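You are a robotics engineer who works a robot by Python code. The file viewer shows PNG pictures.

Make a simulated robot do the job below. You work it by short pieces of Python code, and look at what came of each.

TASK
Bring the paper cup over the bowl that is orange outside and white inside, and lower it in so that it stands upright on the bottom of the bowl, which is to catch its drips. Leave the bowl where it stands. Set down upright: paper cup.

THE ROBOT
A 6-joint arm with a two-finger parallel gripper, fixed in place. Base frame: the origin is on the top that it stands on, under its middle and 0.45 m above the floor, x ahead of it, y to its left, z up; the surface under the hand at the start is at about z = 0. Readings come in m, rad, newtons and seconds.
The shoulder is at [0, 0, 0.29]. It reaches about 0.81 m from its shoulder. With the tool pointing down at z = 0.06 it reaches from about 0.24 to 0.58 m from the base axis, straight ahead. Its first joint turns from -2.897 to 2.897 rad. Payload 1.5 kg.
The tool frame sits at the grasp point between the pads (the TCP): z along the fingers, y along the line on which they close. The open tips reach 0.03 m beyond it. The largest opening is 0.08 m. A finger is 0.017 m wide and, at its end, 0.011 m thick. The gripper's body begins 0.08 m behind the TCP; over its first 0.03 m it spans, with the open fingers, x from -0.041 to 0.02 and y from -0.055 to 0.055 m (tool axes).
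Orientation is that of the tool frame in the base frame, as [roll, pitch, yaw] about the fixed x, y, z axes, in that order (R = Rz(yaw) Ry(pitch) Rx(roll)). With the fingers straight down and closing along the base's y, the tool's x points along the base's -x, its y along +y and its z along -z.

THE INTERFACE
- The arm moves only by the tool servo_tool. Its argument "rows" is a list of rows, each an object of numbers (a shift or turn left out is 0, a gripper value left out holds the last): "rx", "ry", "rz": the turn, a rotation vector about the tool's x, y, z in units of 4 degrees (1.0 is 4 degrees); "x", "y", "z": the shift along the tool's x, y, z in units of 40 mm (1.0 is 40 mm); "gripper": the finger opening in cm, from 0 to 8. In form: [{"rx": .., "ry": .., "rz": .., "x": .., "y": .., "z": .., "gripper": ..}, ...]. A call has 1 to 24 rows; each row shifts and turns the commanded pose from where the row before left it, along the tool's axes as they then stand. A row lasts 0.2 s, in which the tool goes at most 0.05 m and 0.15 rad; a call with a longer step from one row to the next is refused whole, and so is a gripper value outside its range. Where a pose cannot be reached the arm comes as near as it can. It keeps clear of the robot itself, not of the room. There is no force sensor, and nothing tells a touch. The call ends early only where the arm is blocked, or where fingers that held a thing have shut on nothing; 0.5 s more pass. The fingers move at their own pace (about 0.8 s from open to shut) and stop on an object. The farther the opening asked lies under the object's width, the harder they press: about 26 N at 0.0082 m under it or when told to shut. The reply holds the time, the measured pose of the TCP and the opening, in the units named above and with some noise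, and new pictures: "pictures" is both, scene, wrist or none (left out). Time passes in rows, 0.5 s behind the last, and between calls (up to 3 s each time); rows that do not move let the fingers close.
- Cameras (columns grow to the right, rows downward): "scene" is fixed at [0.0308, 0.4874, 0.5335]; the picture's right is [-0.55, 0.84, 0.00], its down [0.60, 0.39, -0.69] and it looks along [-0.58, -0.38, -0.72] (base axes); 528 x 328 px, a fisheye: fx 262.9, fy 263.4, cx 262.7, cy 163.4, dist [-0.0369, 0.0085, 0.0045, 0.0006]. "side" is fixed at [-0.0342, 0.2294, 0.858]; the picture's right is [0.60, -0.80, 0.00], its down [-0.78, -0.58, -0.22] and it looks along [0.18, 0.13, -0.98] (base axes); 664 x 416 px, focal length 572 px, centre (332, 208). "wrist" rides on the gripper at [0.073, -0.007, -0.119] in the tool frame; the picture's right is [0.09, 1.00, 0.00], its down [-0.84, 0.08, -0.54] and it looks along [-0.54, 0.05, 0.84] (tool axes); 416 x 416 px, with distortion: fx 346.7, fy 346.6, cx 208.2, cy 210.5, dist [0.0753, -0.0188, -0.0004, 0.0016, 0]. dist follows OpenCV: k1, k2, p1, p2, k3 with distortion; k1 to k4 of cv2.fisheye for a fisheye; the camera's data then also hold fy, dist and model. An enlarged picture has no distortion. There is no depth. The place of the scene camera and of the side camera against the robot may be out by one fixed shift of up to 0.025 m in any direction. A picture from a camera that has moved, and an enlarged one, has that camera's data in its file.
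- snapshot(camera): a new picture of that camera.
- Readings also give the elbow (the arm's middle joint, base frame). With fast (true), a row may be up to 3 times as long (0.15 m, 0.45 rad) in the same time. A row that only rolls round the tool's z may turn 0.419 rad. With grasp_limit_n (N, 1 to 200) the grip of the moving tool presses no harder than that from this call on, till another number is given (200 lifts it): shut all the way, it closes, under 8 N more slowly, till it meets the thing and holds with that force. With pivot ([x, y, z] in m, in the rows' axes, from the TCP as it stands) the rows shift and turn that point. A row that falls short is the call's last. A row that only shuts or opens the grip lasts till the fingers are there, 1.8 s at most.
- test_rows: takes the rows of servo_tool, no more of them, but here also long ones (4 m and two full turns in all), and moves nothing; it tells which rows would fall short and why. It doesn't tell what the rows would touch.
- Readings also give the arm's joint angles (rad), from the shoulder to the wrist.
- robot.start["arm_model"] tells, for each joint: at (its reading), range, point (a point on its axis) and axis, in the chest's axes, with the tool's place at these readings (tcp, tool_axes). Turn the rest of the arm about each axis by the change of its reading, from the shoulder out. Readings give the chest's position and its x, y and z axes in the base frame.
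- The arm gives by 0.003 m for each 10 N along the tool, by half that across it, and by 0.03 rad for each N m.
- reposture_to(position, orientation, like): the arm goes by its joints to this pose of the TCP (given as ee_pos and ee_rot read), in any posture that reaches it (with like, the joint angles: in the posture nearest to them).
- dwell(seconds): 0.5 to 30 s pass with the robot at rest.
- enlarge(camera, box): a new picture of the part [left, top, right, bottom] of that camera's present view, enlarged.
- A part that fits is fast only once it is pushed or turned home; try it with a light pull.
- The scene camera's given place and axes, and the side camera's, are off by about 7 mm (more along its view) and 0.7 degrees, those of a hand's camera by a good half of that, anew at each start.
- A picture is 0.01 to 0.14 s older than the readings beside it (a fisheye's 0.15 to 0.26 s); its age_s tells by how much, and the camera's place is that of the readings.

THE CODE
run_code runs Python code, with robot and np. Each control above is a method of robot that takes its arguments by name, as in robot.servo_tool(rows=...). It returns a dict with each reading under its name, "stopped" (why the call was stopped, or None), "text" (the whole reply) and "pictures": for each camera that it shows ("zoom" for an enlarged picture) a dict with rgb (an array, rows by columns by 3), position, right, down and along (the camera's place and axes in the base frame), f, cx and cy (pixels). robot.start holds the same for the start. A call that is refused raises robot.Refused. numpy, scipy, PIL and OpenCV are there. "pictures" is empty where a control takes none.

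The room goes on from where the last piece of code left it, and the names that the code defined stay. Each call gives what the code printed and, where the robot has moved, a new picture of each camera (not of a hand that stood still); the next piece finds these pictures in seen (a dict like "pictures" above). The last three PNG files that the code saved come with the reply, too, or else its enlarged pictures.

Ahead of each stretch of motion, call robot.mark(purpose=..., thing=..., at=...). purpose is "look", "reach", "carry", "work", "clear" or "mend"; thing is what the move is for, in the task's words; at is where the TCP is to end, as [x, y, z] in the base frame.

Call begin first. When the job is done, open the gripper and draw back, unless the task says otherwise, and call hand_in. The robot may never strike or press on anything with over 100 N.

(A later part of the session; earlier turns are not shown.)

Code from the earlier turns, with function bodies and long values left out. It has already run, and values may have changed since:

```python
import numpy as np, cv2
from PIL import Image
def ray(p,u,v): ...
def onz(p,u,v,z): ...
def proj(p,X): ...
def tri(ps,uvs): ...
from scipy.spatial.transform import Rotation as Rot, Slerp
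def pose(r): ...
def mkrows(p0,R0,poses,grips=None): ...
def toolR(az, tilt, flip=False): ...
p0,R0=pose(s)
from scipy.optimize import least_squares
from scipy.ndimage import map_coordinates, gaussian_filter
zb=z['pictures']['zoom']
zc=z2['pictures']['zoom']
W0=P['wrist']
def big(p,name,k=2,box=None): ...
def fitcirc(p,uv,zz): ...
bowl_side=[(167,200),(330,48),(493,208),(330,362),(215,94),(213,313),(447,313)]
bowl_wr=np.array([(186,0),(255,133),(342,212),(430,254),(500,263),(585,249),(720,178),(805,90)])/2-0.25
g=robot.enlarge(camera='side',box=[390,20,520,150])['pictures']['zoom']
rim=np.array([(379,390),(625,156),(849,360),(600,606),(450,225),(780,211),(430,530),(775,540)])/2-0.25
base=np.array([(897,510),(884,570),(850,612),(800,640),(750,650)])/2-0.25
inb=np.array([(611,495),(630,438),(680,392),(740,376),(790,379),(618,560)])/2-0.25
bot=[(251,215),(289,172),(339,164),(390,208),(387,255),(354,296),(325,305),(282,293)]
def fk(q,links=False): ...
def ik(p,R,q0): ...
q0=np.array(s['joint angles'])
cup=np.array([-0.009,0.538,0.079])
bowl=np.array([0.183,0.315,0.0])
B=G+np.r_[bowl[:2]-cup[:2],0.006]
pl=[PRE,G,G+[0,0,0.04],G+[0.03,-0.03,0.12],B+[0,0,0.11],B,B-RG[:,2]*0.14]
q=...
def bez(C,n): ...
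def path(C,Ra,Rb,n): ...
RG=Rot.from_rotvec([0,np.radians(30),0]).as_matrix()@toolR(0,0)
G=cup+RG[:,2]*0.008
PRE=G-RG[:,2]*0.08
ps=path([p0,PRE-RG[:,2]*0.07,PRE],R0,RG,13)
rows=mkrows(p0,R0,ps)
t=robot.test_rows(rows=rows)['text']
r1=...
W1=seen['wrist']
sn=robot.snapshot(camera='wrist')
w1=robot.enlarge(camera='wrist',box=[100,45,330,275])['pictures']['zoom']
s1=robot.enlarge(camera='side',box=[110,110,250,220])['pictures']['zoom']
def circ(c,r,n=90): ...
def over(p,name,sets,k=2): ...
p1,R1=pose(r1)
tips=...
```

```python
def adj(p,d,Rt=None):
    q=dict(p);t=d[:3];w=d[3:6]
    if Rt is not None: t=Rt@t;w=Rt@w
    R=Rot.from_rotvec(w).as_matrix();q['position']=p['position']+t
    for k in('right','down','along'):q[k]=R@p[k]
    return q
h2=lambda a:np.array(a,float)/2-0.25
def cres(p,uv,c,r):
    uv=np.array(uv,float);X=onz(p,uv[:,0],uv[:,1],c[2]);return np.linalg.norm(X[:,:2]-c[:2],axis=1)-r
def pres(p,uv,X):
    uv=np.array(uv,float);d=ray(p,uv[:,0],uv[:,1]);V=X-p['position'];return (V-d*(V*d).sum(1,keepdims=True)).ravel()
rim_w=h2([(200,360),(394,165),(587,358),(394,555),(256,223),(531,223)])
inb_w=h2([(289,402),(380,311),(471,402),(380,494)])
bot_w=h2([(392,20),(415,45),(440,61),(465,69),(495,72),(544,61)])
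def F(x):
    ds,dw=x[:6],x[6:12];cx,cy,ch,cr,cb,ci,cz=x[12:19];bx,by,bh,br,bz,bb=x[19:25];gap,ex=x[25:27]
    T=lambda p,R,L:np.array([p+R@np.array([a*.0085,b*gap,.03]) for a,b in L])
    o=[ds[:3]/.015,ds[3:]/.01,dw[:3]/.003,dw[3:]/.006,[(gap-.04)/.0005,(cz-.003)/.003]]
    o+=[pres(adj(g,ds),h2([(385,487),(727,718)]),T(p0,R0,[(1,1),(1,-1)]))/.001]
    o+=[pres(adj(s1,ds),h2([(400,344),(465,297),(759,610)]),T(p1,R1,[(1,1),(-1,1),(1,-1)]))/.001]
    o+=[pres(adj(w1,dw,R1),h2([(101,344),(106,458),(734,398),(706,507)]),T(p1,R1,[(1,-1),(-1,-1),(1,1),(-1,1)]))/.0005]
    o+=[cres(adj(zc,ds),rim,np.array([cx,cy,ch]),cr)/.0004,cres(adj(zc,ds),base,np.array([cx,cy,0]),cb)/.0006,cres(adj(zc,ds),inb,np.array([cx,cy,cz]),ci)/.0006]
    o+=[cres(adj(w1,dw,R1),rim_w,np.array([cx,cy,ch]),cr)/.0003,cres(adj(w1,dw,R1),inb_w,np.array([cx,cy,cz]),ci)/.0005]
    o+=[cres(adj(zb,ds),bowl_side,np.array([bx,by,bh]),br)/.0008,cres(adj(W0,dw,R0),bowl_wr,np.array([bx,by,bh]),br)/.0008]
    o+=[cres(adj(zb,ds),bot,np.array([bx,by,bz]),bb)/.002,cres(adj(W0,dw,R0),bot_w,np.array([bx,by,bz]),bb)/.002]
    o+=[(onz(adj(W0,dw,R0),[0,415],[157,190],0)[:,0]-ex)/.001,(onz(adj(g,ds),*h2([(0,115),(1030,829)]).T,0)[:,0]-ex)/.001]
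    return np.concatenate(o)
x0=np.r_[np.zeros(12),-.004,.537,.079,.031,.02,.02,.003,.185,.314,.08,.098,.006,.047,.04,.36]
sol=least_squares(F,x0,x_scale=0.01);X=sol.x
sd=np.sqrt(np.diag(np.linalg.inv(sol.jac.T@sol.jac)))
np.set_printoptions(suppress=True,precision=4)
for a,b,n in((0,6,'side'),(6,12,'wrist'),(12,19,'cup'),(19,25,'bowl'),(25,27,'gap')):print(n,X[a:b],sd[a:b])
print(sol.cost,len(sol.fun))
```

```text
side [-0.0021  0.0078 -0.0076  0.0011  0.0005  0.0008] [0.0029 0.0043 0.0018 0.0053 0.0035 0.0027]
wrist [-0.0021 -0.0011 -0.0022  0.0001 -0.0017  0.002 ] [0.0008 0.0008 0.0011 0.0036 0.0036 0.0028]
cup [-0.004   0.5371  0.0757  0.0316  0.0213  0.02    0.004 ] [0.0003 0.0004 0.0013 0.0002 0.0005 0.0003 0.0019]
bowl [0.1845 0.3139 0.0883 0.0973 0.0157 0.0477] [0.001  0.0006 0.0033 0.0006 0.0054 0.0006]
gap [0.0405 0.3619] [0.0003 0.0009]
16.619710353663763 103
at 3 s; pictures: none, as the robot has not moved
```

```python
ds,dw=X[:6],X[6:12]
cup=np.array([X[12],X[13],0.0745]);G=cup+RG[:,2]*0.008
ps=path([p1,G-RG[:,2]*0.045,G],RG,RG,6)
rows=mkrows(p1,RG,ps)
t=robot.test_rows(rows=rows)['text'];print(t,G)
if t.startswith('every'):
    robot.mark(purpose='reach',thing='paper cup',at=G.round(4).tolist())
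    r2=robot.servo_tool(rows=rows,pictures='both');print(r2['text'])
    p2,R2=pose(r2)
    s2=robot.enlarge(camera='side',box=[110,120,250,230])['pictures']['zoom'];big(s2,'b.png')
```

```text
every row is in reach [-0.008   0.5371  0.0676]
time_s: 4.7
ee_pos: [-0.0077, 0.5344, 0.069]
ee_rot: [-3.141, -0.522, -3.138]
finger_gap: 0.0799
joint angles: [-1.379, 1.178, 0.0, 0.918, 0.138, 1.436, 0.721]
elbow: [0.0575, 0.2827, 0.3776]
joints allow a turn about the tool's z of: [2.269, -3.665]
chest position: [-0.0004, 0.001, 0.2904]
chest axes: [[1.0, 0.0, 0.0], [0.0, 1.0, 0.0], [0.0, 0.0, 1.0]]
at 5 s; pictures: scene, wrist, side, b.png
```

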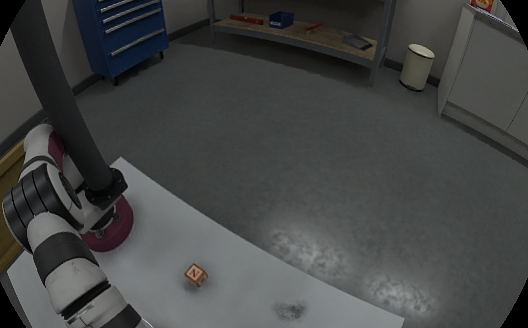

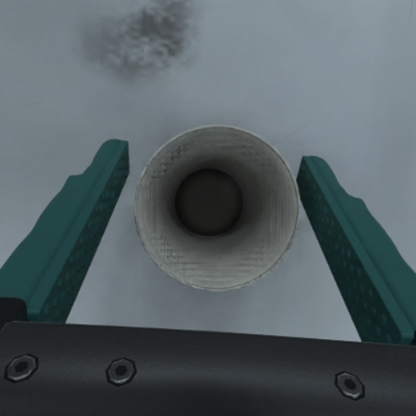

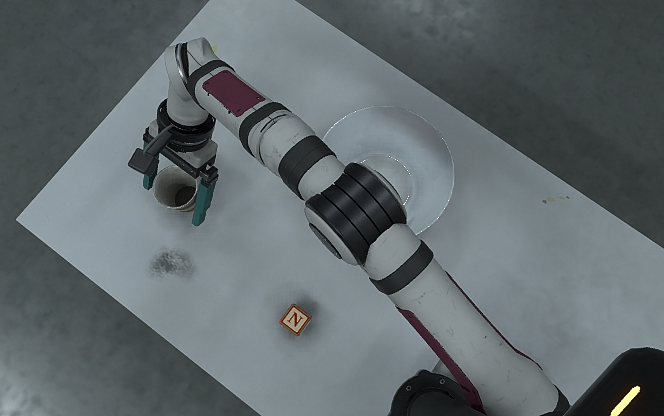

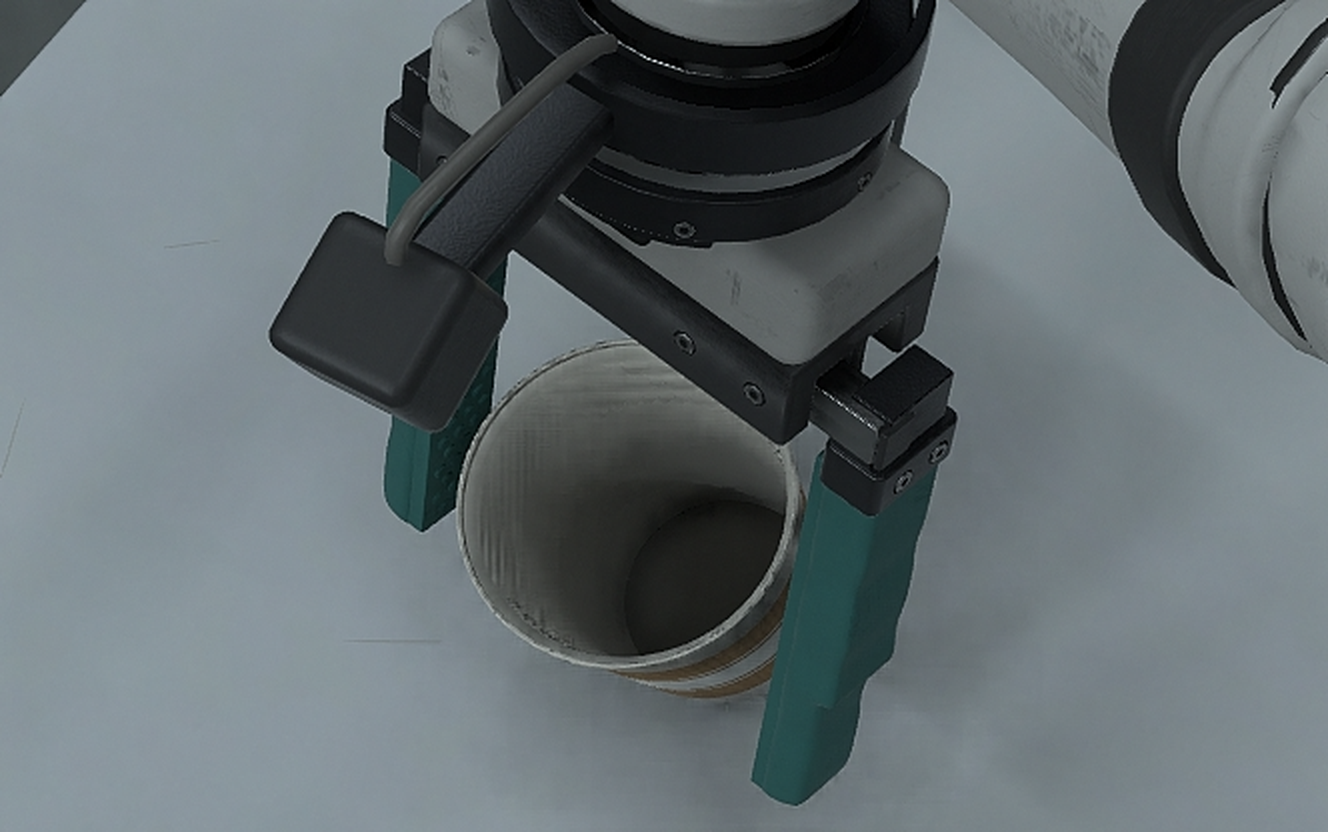

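```python
W2=seen['wrist']
w2=robot.enlarge(camera='wrist',box=[80,80,350,350])['pictures']['zoom']
print(w2['position'],W2['position'],r2['pictures']['wrist']['position'])
def rimedge(p,c,r,span=14):
    gimg=gaussian_filter(p['rgb'].astype(float),(1,1,0));br=gimg[...,2]-gimg[...,0]
    U=proj(p,circ(c,r,60));C=U.mean(0);out=[]
    for u in U:
        d=(u-C)/np.linalg.norm(u-C);tt=np.arange(-span,span,.25);Q=u+tt[:,None]*d
        v=map_coordinates(br,[Q[:,1],Q[:,0]],order=1);out.append(Q[np.argmax(np.gradient(gaussian_filter(v,3)))])
    return np.array(out)
def fitrim(p,uv,r,c0):
    o=least_squares(lambda c:cres(p,uv,c,r)/.0004,c0,loss='cauchy',x_scale=.01);return o.x,np.median(np.abs(o.fun))*.0004
a2=adj(w2,dw,R2);e2=rimedge(a2,cup,.0316);c2,er=fitrim(a2,e2,.0316,cup);print(c2,er,'in tool',R2.T@(c2-p2))
a1=adj(w1,dw,R1);e1=rimedge(a1,cup,.0316);print(fitrim(a1,e1,.0316,cup))
print('cam in tool',R2.T@(w2['position']-p2),R1.T@(w1['position']-p1),R0.T@(W0['position']-p0))
tips=np.array([p2+R2@np.array([sx*0.0085,sy*0.0405,zz]) for sy in(1,-1) for sx in (1,-1) for zz in (0.03,0.02,0.01,0,-0.01,-0.02)])
over(a2,'a.png',[circ(c2,.0316,40),circ([*c2[:2],0.004],.02,30),tips])
print(fk(r1['joint angles'])[0],fk(r2['joint angles'])[0])
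```

```text
[-0.0135  0.5278  0.2082] [-0.0135  0.5278  0.2082] [-0.0135  0.5278  0.2082]
[-0.0047  0.5366  0.0773] 3.2997613209378995e-05 in tool [ 0.0015  0.0022 -0.0087]
(array([-0.004 ,  0.5369,  0.0763]), np.float64(3.6961169026468454e-05))
cam in tool [ 0.0745 -0.0066 -0.1178] [ 0.0736 -0.0084 -0.1189] [ 0.0754 -0.0077 -0.1202]
[0.0256 0.5383 0.1434] [-0.0081  0.5356  0.0677]
at 5 s; pictures: a.png
```

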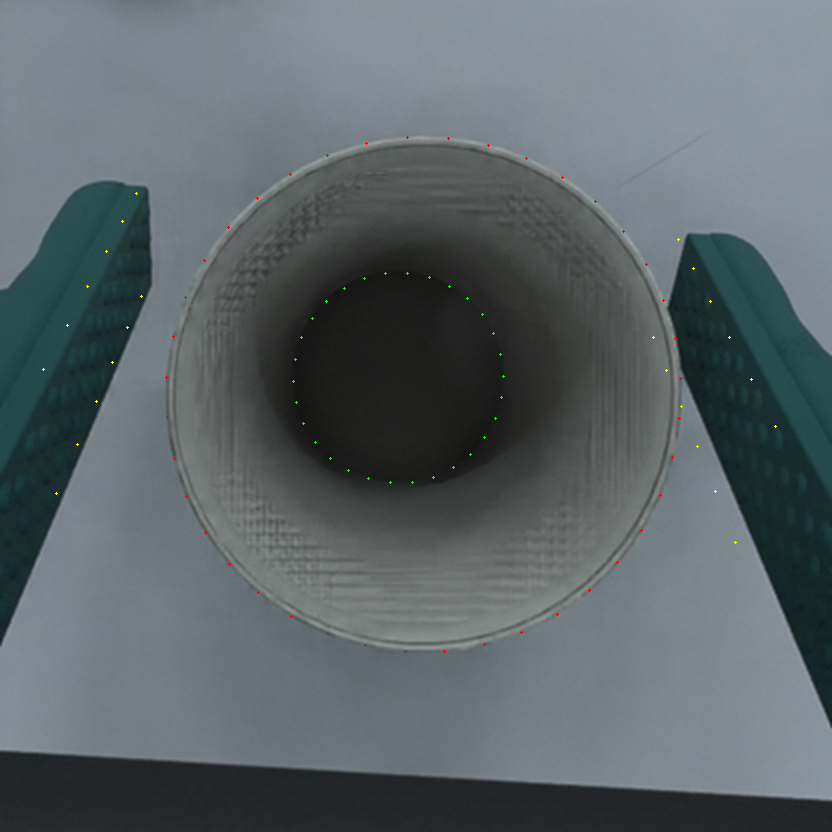

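```python
robot.mark(purpose='reach',thing='paper cup',at=G.round(4).tolist())
r3=robot.servo_tool(rows=[{'gripper':0}],grasp_limit_n=4,pictures='both');print(r3['text'])
p3,R3=pose(r3)
w3=robot.enlarge(camera='wrist',box=[80,80,350,350])['pictures']['zoom']
a3=adj(w3,dw,R3);e3=rimedge(a3,c2,.0316);c3,er=fitrim(a3,e3,.0316,cup);print(c3,er,'in tool',R3.T@(c3-p3))
over(a3,'a.png',[circ(c3,.0316,40),circ([*c3[:2],0.004],.02,30)])
```

```text
time_s: 6.8
ee_pos: [-0.0077, 0.5345, 0.0689]
ee_rot: [-3.141, -0.522, -3.138]
finger_gap: 0.0592
joint angles: [-1.379, 1.178, 0.0, 0.92, 0.14, 1.435, 0.721]
elbow: [0.0575, 0.2827, 0.3776]
joints allow a turn about the tool's z of: [2.269, -3.665]
chest position: [-0.0004, 0.001, 0.2904]
chest axes: [[1.0, 0.0, 0.0], [0.0, 1.0, 0.0], [0.0, 0.0, 1.0]]
[-0.0046  0.5357  0.0753] 0.00042934905524720865 in tool [ 0.0005  0.0012 -0.0071]
at 7 s; pictures: scene, wrist, side, a.png
```

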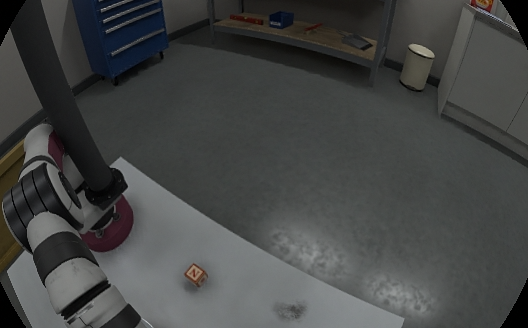

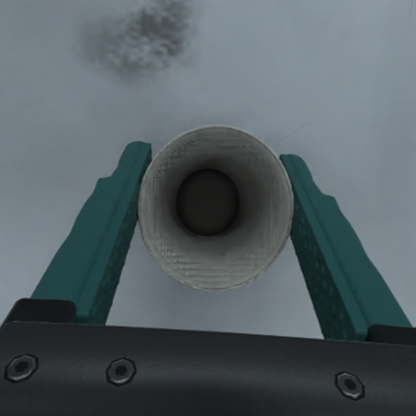

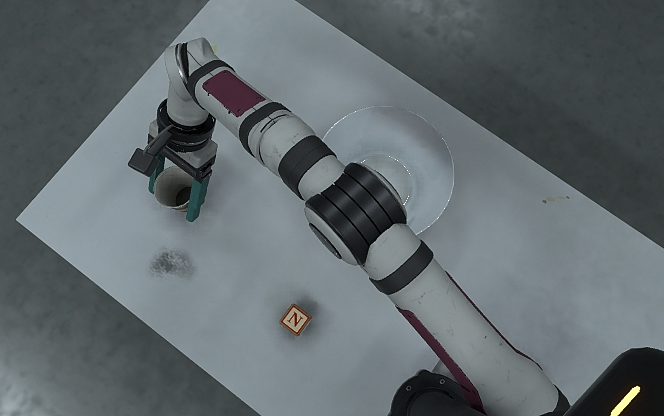

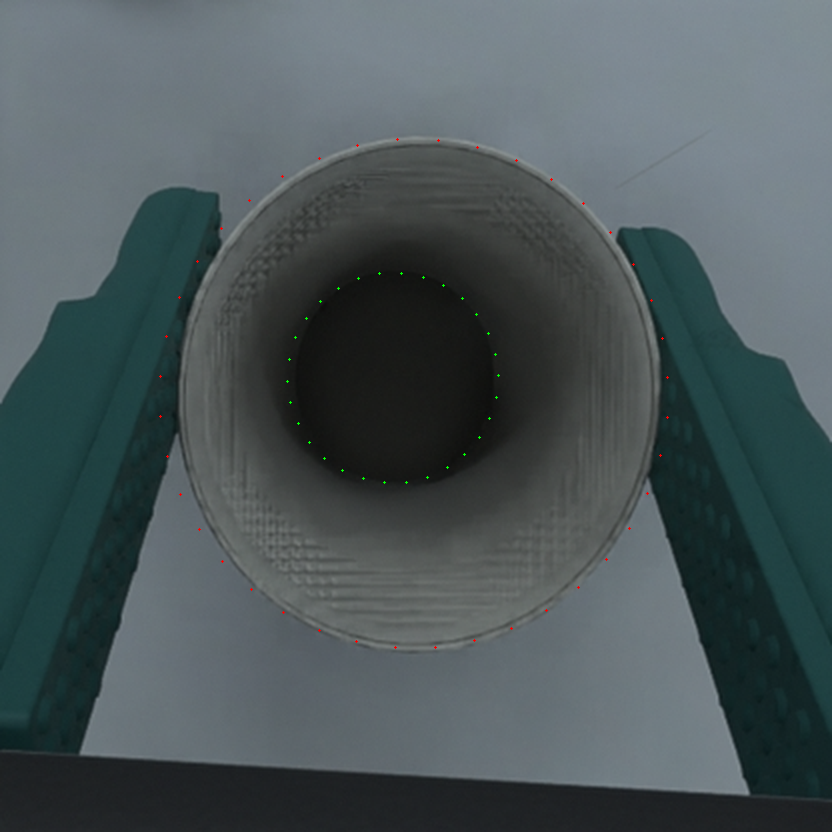

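```python
pg=(p3+fk(r3['joint angles'])[0])/2
off=np.array([-0.0046,0.5357,0])-pg   # cup base from TCP
bowl=np.array([X[19],X[20],0.0])
H=bowl+[0,0,0.055]-off
C=[pg,pg+[0,0,0.17],(pg+H)/2+[0,0,0.14],H+[0,0,0.125],H+[0,0,0.085],H]
ps=path(C,RG,RG,20)
for a,_ in ps:
    b=a+off;print(b.round(3),np.linalg.norm((b-bowl)[:2]).round(3))
Rc=Rot.from_matrix([R1,R2,RG]).mean().as_matrix()
rows=mkrows(pg,Rc,[(a,Rc) for a,_ in ps])
t=robot.test_rows(rows=rows)['text'];print(t)
clear=min((a+off)[2] for a,_ in ps if 0.055<np.linalg.norm((a+off-bowl)[:2])<0.14);print('lowest over rim',clear)
if t.startswith('every') and clear>0.115:
    robot.mark(purpose='carry',thing='paper cup',at=(bowl+[0,0,0.006]-off).round(4).tolist())
    r4=robot.servo_tool(rows=rows,grasp_limit_n=2.5,pictures='both');print(r4['text'],H)
    p4,R4=pose(r4)
    s4=robot.enlarge(camera='side',box=[290,85,480,265])['pictures']['zoom'];big(s4,'b.png')
```

```text
[-0.005  0.536  0.003] 0.291
[-0.004  0.535  0.013] 0.291
[-0.004  0.534  0.027] 0.29
[-0.001  0.532  0.047] 0.286
[0.004 0.526 0.069] 0.279
[0.013 0.516 0.092] 0.265
[0.026 0.5   0.114] 0.245
[0.043 0.48  0.132] 0.218
[0.063 0.457 0.145] 0.188
[0.084 0.432 0.154] 0.155
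[0.106 0.407 0.158] 0.122
[0.127 0.381 0.158] 0.089
[0.147 0.357 0.154] 0.057
[0.165 0.336 0.143] 0.03
[0.178 0.322 0.124] 0.011
[0.183 0.316 0.102] 0.003
[0.184 0.314 0.083] 0.0
[0.184 0.314 0.068] 0.0
[0.185 0.314 0.058] 0.0
[0.185 0.314 0.055] 0.0
every row is in reach
lowest over rim 0.15399347212396944
time_s: 11.1
ee_pos: [0.1807, 0.3149, 0.1216]
ee_rot: [-3.141, -0.524, -3.138]
finger_gap: 0.0576
joint angles: [-0.822, 0.702, 0.0, 1.688, 0.021, 1.372, 0.187]
elbow: [0.1475, 0.1602, 0.4982]
joints allow a turn about the tool's z of: [2.793, -3.142]
chest position: [-0.0004, 0.001, 0.2904]
chest axes: [[1.0, 0.0, 0.0], [0.0, 1.0, 0.0], [0.0, 0.0, 1.0]] [0.181  0.3131 0.1231]
at 11 s; pictures: scene, wrist, side, b.png
```

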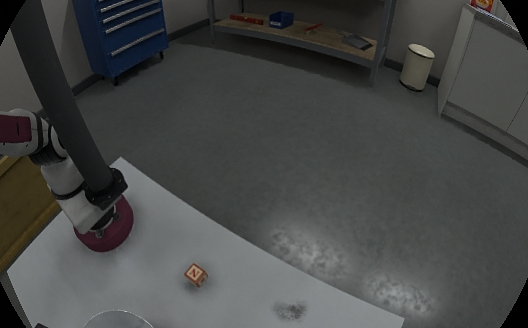

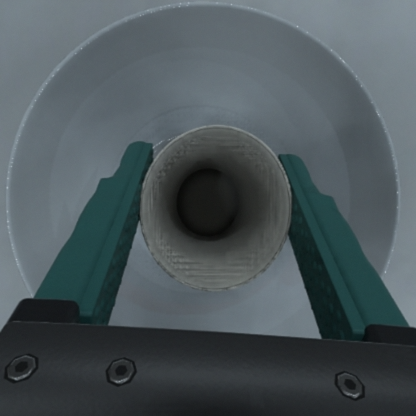

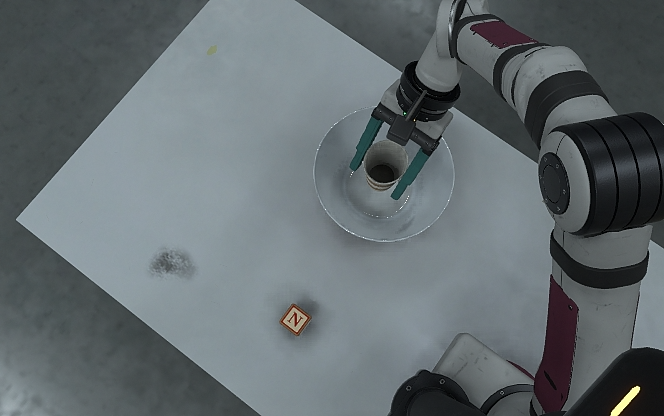

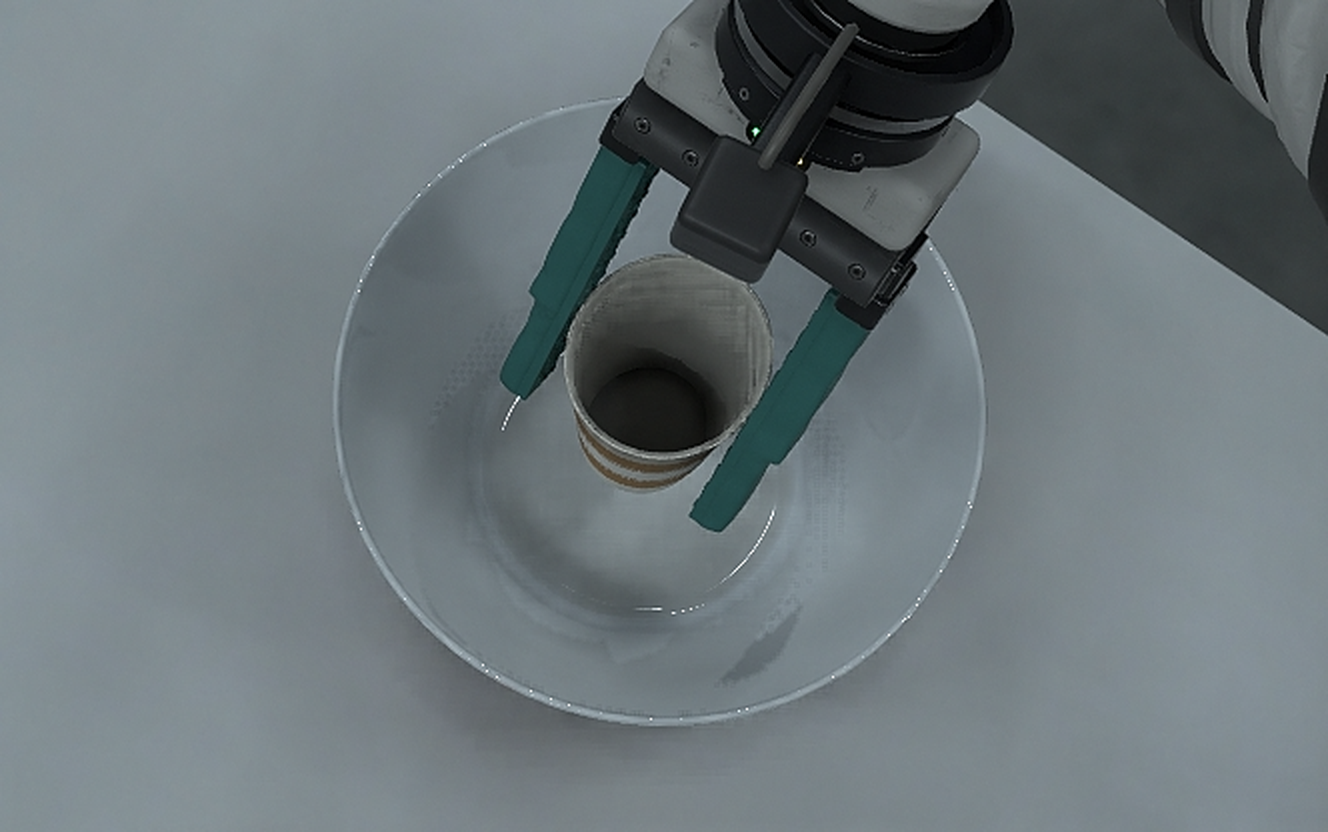

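```python
W4=seen['wrist'];A4=adj(W4,dw,R4)
over(A4,'a.png',[circ([*bowl[:2],X[21]],X[22],80),circ([*bowl[:2],X[23]],X[24],40)],3)
w4=robot.enlarge(camera='wrist',box=[80,80,350,350])['pictures']['zoom']
Image.fromarray(np.hstack([w3['rgb'],w4['rgb']])).resize((1664,832),Image.LANCZOS).save('b.png')
zz_=dict(adj(zb,ds));im=zb['rgb'].astype(float);zz_['rgb']=np.clip((im-100)*3.2,0,255).astype(np.uint8)
over(zz_,'c.png',[circ([*bowl[:2],X[21]],X[22],80),circ([*bowl[:2],0.006],.0477,40)],2)
print(fk(r4['joint angles'])[0],p4)
```

```text
[0.1798 0.3142 0.1209] [0.1807 0.3149 0.1216]
at 11 s; pictures: a.png, b.png, c.png
```

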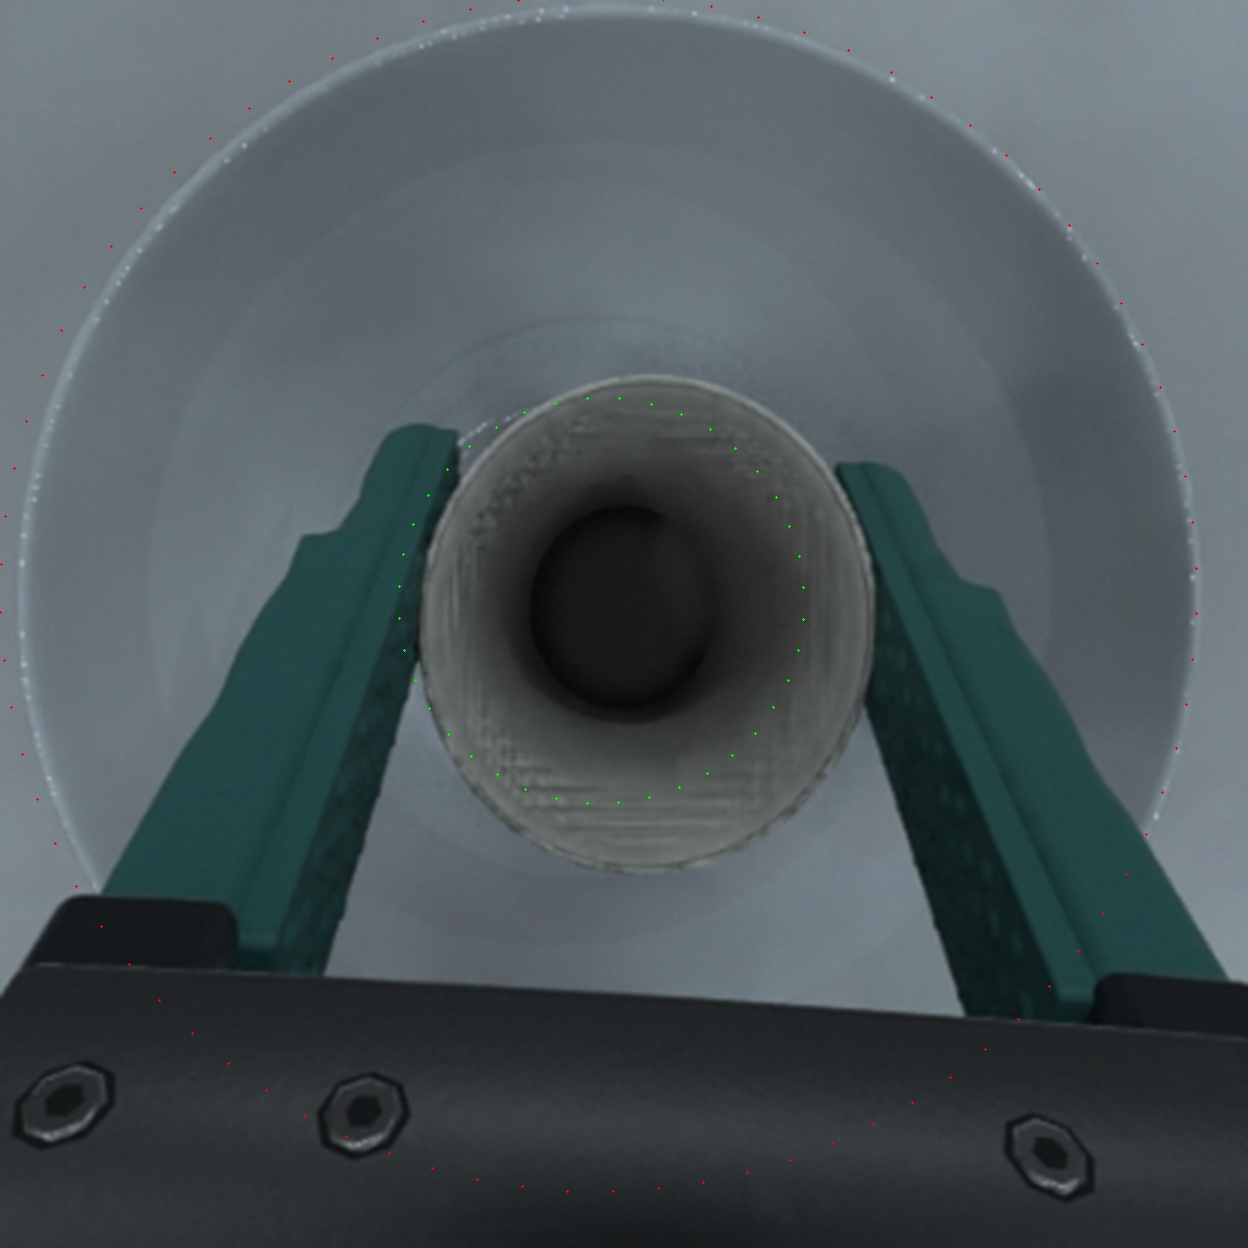

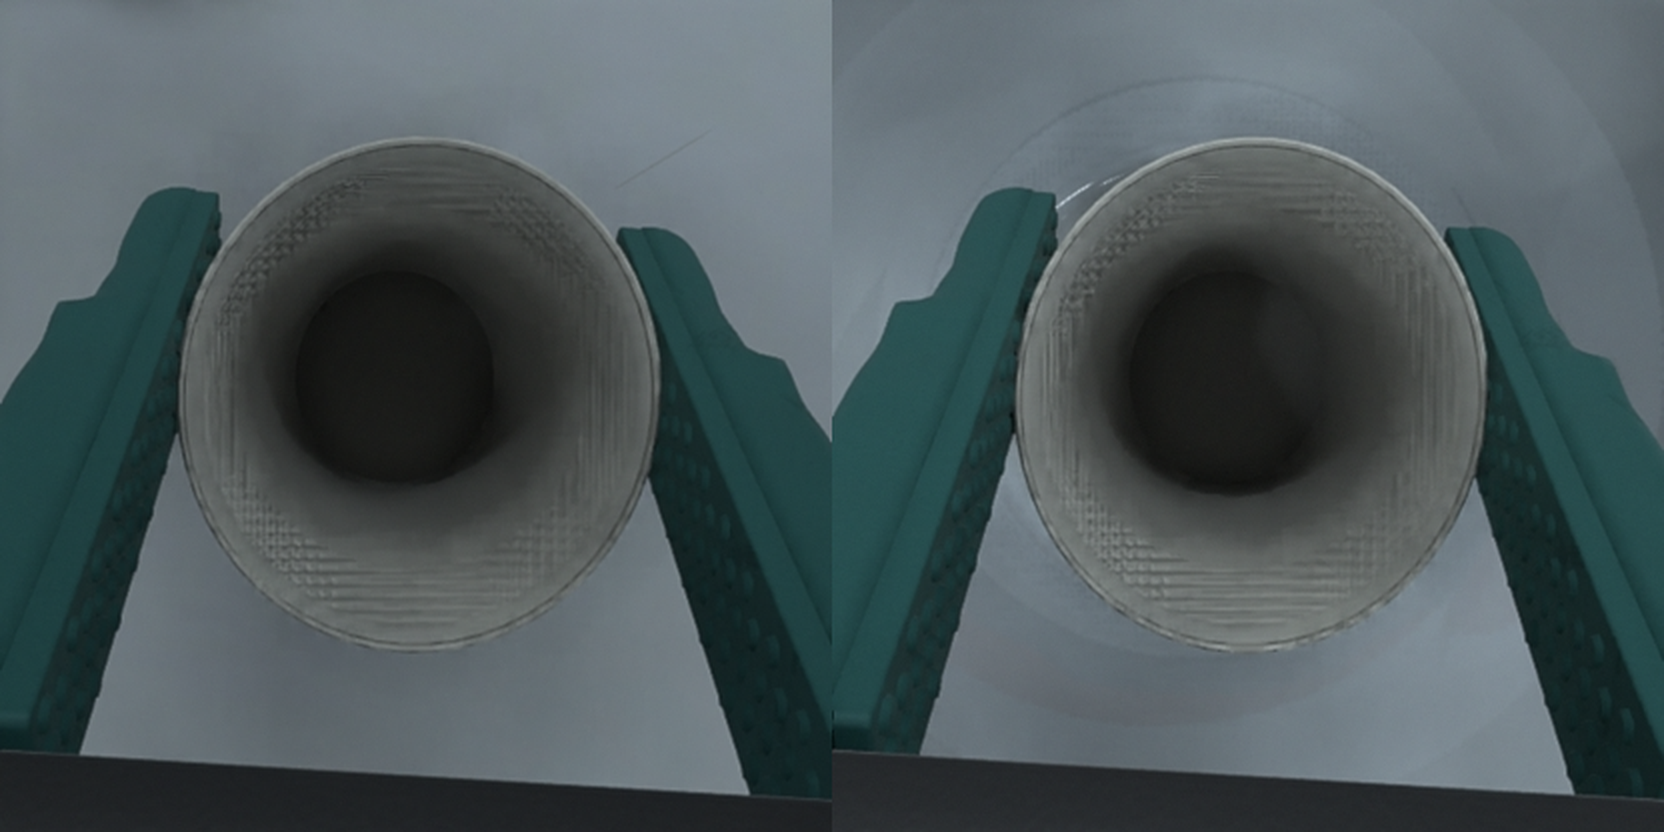

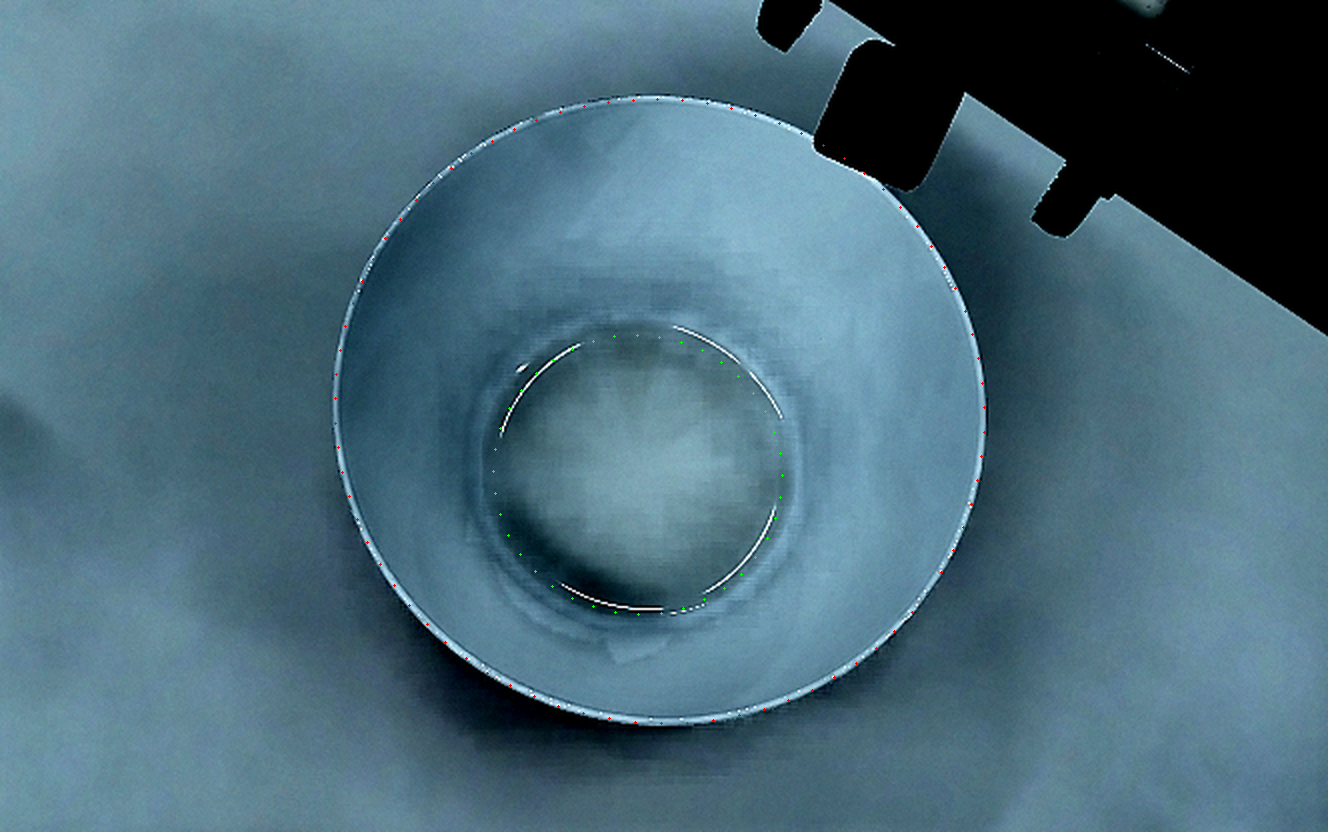

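```python
def rimtb(p):
    gi=gaussian_filter(p['rgb'].astype(float),(.7,2,0));br=gi[...,2]-gi[...,0];L=gi.mean(2)
    out=[]
    for (a,b,c0,c1) in((60,80,198,218),(315,335,200,220)):
        tt=np.arange(a-8,b+8,.1);v=np.mean([map_coordinates(br,[tt,tt*0+c],order=3) for c in range(c0,c1)],0)
        out.append(tt[np.argmax(np.abs(np.gradient(gaussian_filter(v,8))))])
    return np.round(out,1)
print(rimtb(w2),rimtb(w3),rimtb(w4))
pc=(p4+fk(r4['joint angles'])[0])/2
D=np.r_[pc[:2],0.007-off[2]]
rows=mkrows(pc,Rc,path([pc,pc*0.2+D*0.8],Rc,Rc,1)[:0]+[(pc+(D-pc)*u,Rc) for u in (.08,.27,.5,.7,.83,.91,.96,1)])
robot.mark(purpose='carry',thing='paper cup',at=D.round(4).tolist())
r5=robot.servo_tool(rows=rows,pictures='both');print(r5['text'],D,fk(r5['joint angles'])[0])
p5,R5=pose(r5)
w5=robot.enlarge(camera='wrist',box=[80,80,350,350])['pictures']['zoom'];print(rimtb(w5))
Image.fromarray(np.hstack([w4['rgb'],w5['rgb']])).resize((1664,832),Image.LANCZOS).save('a.png')
s5=robot.enlarge(camera='side',box=[290,85,480,265])['pictures']['zoom'];big(s5,'b.png')
```

```text
[ 68.1 325.4] [ 68.  325.8] [ 68.3 326.3]
time_s: 13.0
ee_pos: [0.1806, 0.3133, 0.0746]
ee_rot: [3.142, -0.523, -3.137]
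finger_gap: 0.0576
joint angles: [-0.819, 0.806, 0.0, 1.691, 0.084, 1.248, 0.178]
elbow: [0.1623, 0.1743, 0.4781]
joints allow a turn about the tool's z of: [2.793, -3.142]
chest position: [-0.0004, 0.001, 0.2904]
chest axes: [[1.0, 0.0, 0.0], [0.0, 1.0, 0.0], [0.0, 0.0, 1.0]] [0.1803 0.3146 0.0751] [0.1812 0.3135 0.0753]
[ 68.9 326.4]
at 13 s; pictures: scene, wrist, side, a.png, b.png
```

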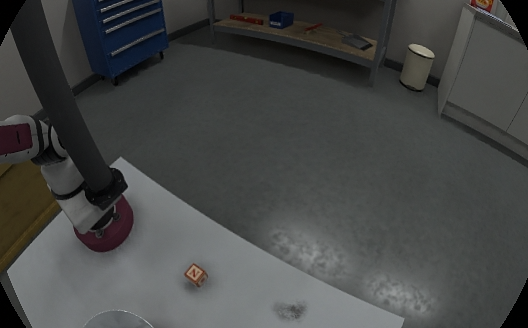

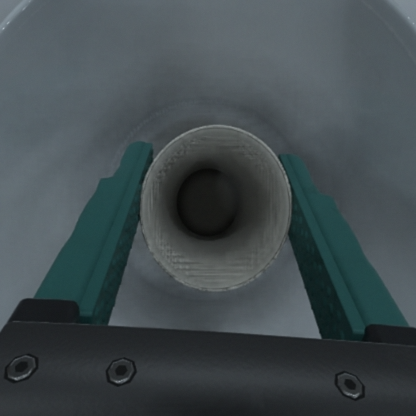

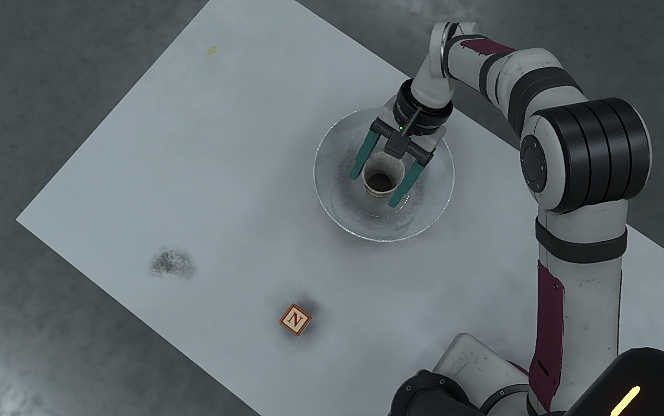

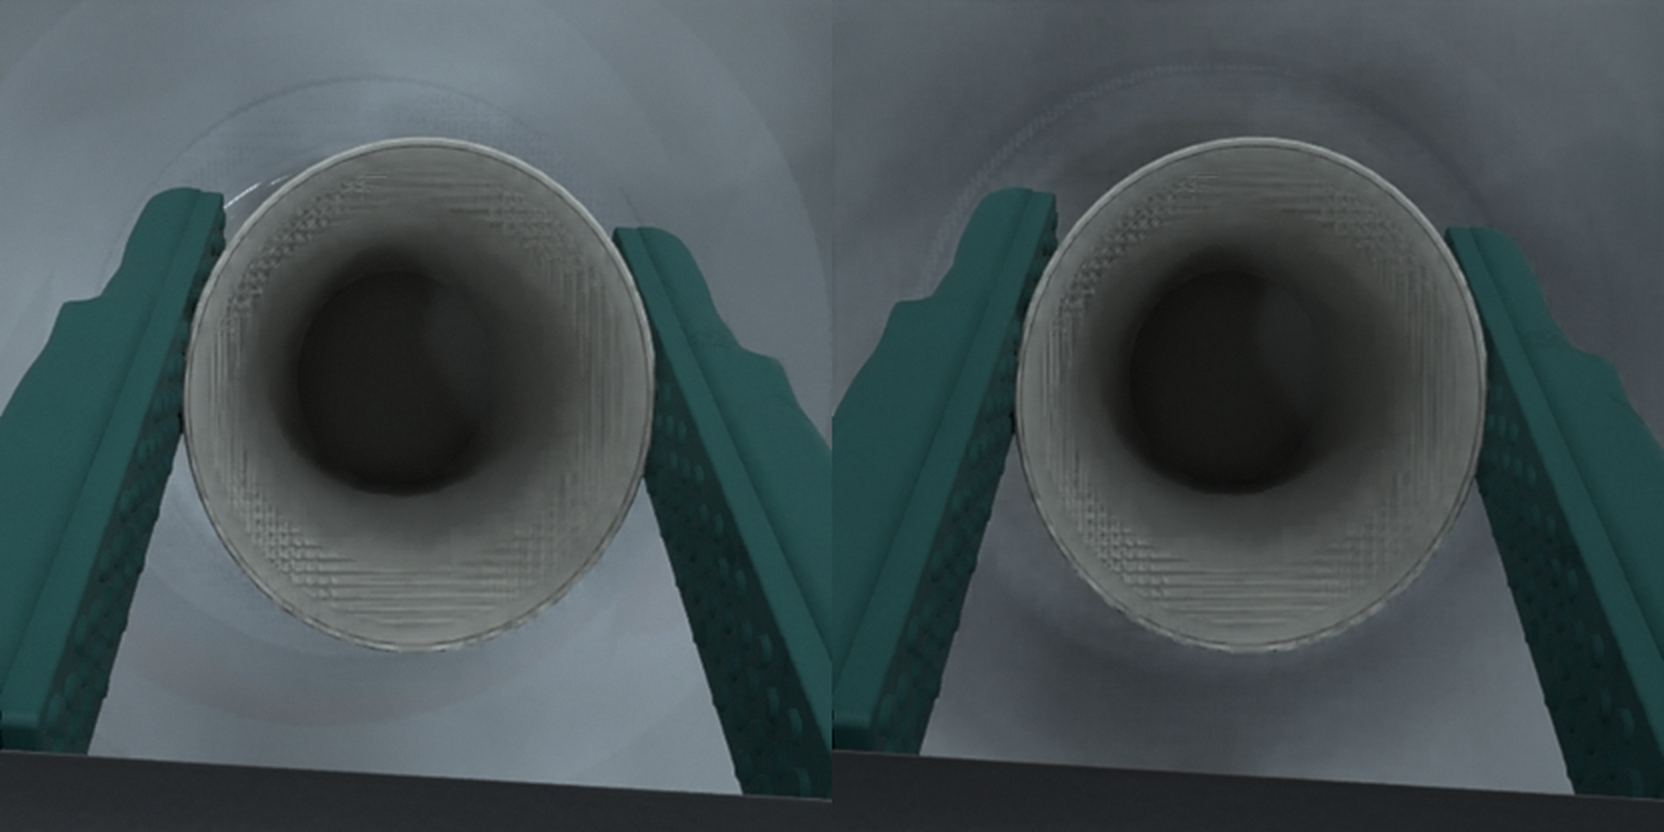

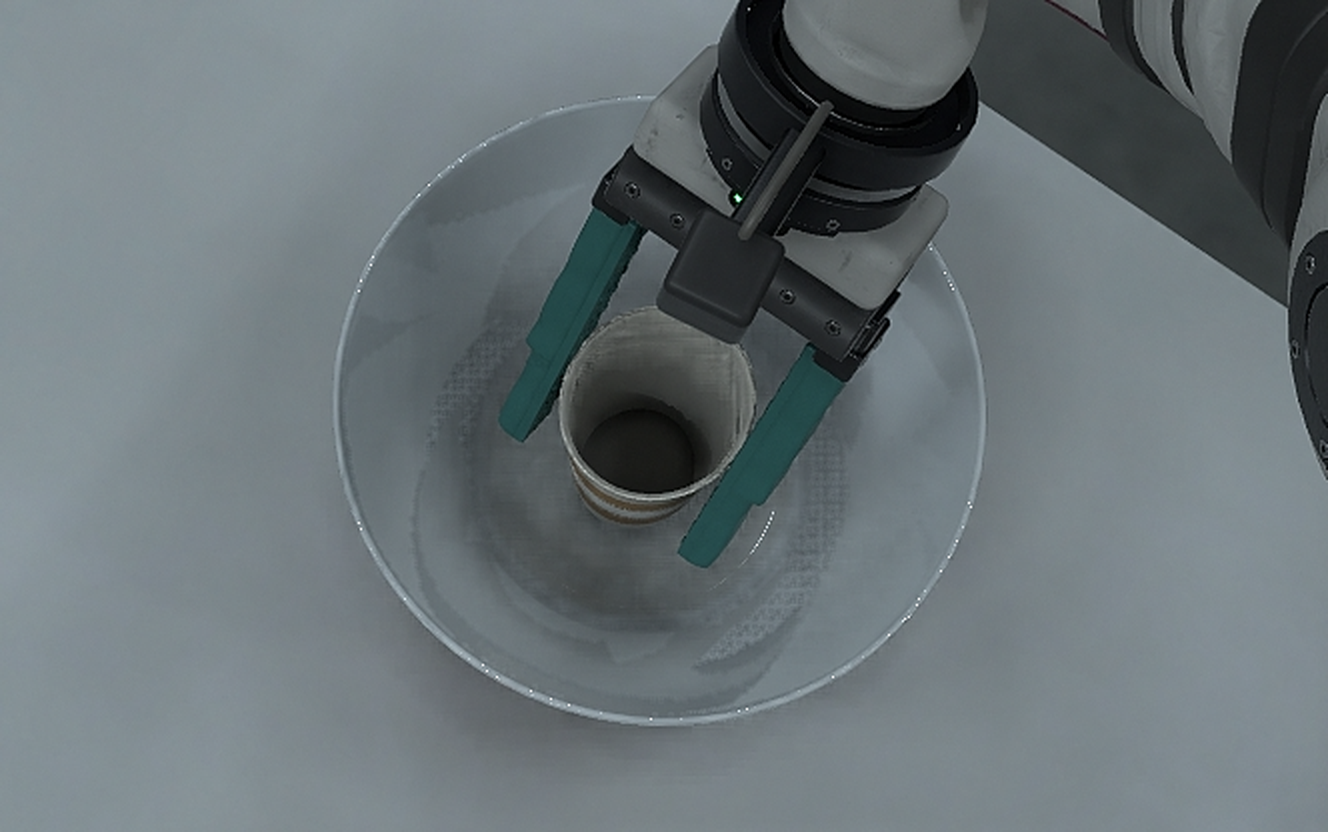

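```python
D2=D-[0,0,0.004]
robot.mark(purpose='carry',thing='paper cup',at=D2.round(4).tolist())
r6=robot.servo_tool(rows=mkrows(D,Rc,[(D+(D2-D)*u,Rc) for u in (.55,1)]),pictures='both');print(r6['text'],D2,fk(r6['joint angles'])[0])
p6,R6=pose(r6)
w6=robot.enlarge(camera='wrist',box=[80,80,350,350])['pictures']['zoom'];print(rimtb(w6))
def ecc(a,b):
    m=np.zeros((416,416),np.uint8);cv2.ellipse(m,(210,197),(115,127),0,0,360,255,-1)
    f=lambda p:(gaussian_filter(p['rgb'].mean(2),1)-gaussian_filter(p['rgb'].mean(2),4)).astype(np.float32)
    cc,M=cv2.findTransformECC(f(a),f(b),np.eye(2,3,dtype=np.float32),cv2.MOTION_AFFINE,(3,200,1e-7),m,1)
    return round(cc,3),M[:,:2].diagonal(),M@[210,197,1]-[210,197]
print(ecc(w4,w5),ecc(w5,w6))
Image.fromarray(np.hstack([w5['rgb'],w6['rgb']])).resize((1664,832),Image.LANCZOS).save('a.png')
s6=robot.enlarge(camera='side',box=[335,140,430,225])['pictures']['zoom'];big(s6,'b.png')
```

```text
time_s: 13.9
ee_pos: [0.1807, 0.3133, 0.0721]
ee_rot: [3.142, -0.523, -3.137]
finger_gap: 0.0576
joint angles: [-0.819, 0.815, 0.0, 1.691, 0.089, 1.239, 0.178]
elbow: [0.1631, 0.1757, 0.4731]
joints allow a turn about the tool's z of: [2.793, -3.142]
chest position: [-0.0004, 0.001, 0.2904]
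chest axes: [[1.0, 0.0, 0.0], [0.0, 1.0, 0.0], [0.0, 0.0, 1.0]] [0.1803 0.3146 0.0711] [0.1809 0.3132 0.0715]
[ 67.7 327.3]
(0.933, array([0.9969, 0.9959], dtype=float32), array([-0.0574,  0.2421])) (0.878, array([1.0044, 1.0054], dtype=float32), array([ 0.195 , -0.3968]))
at 14 s; pictures: scene, wrist, side, a.png, b.png
```

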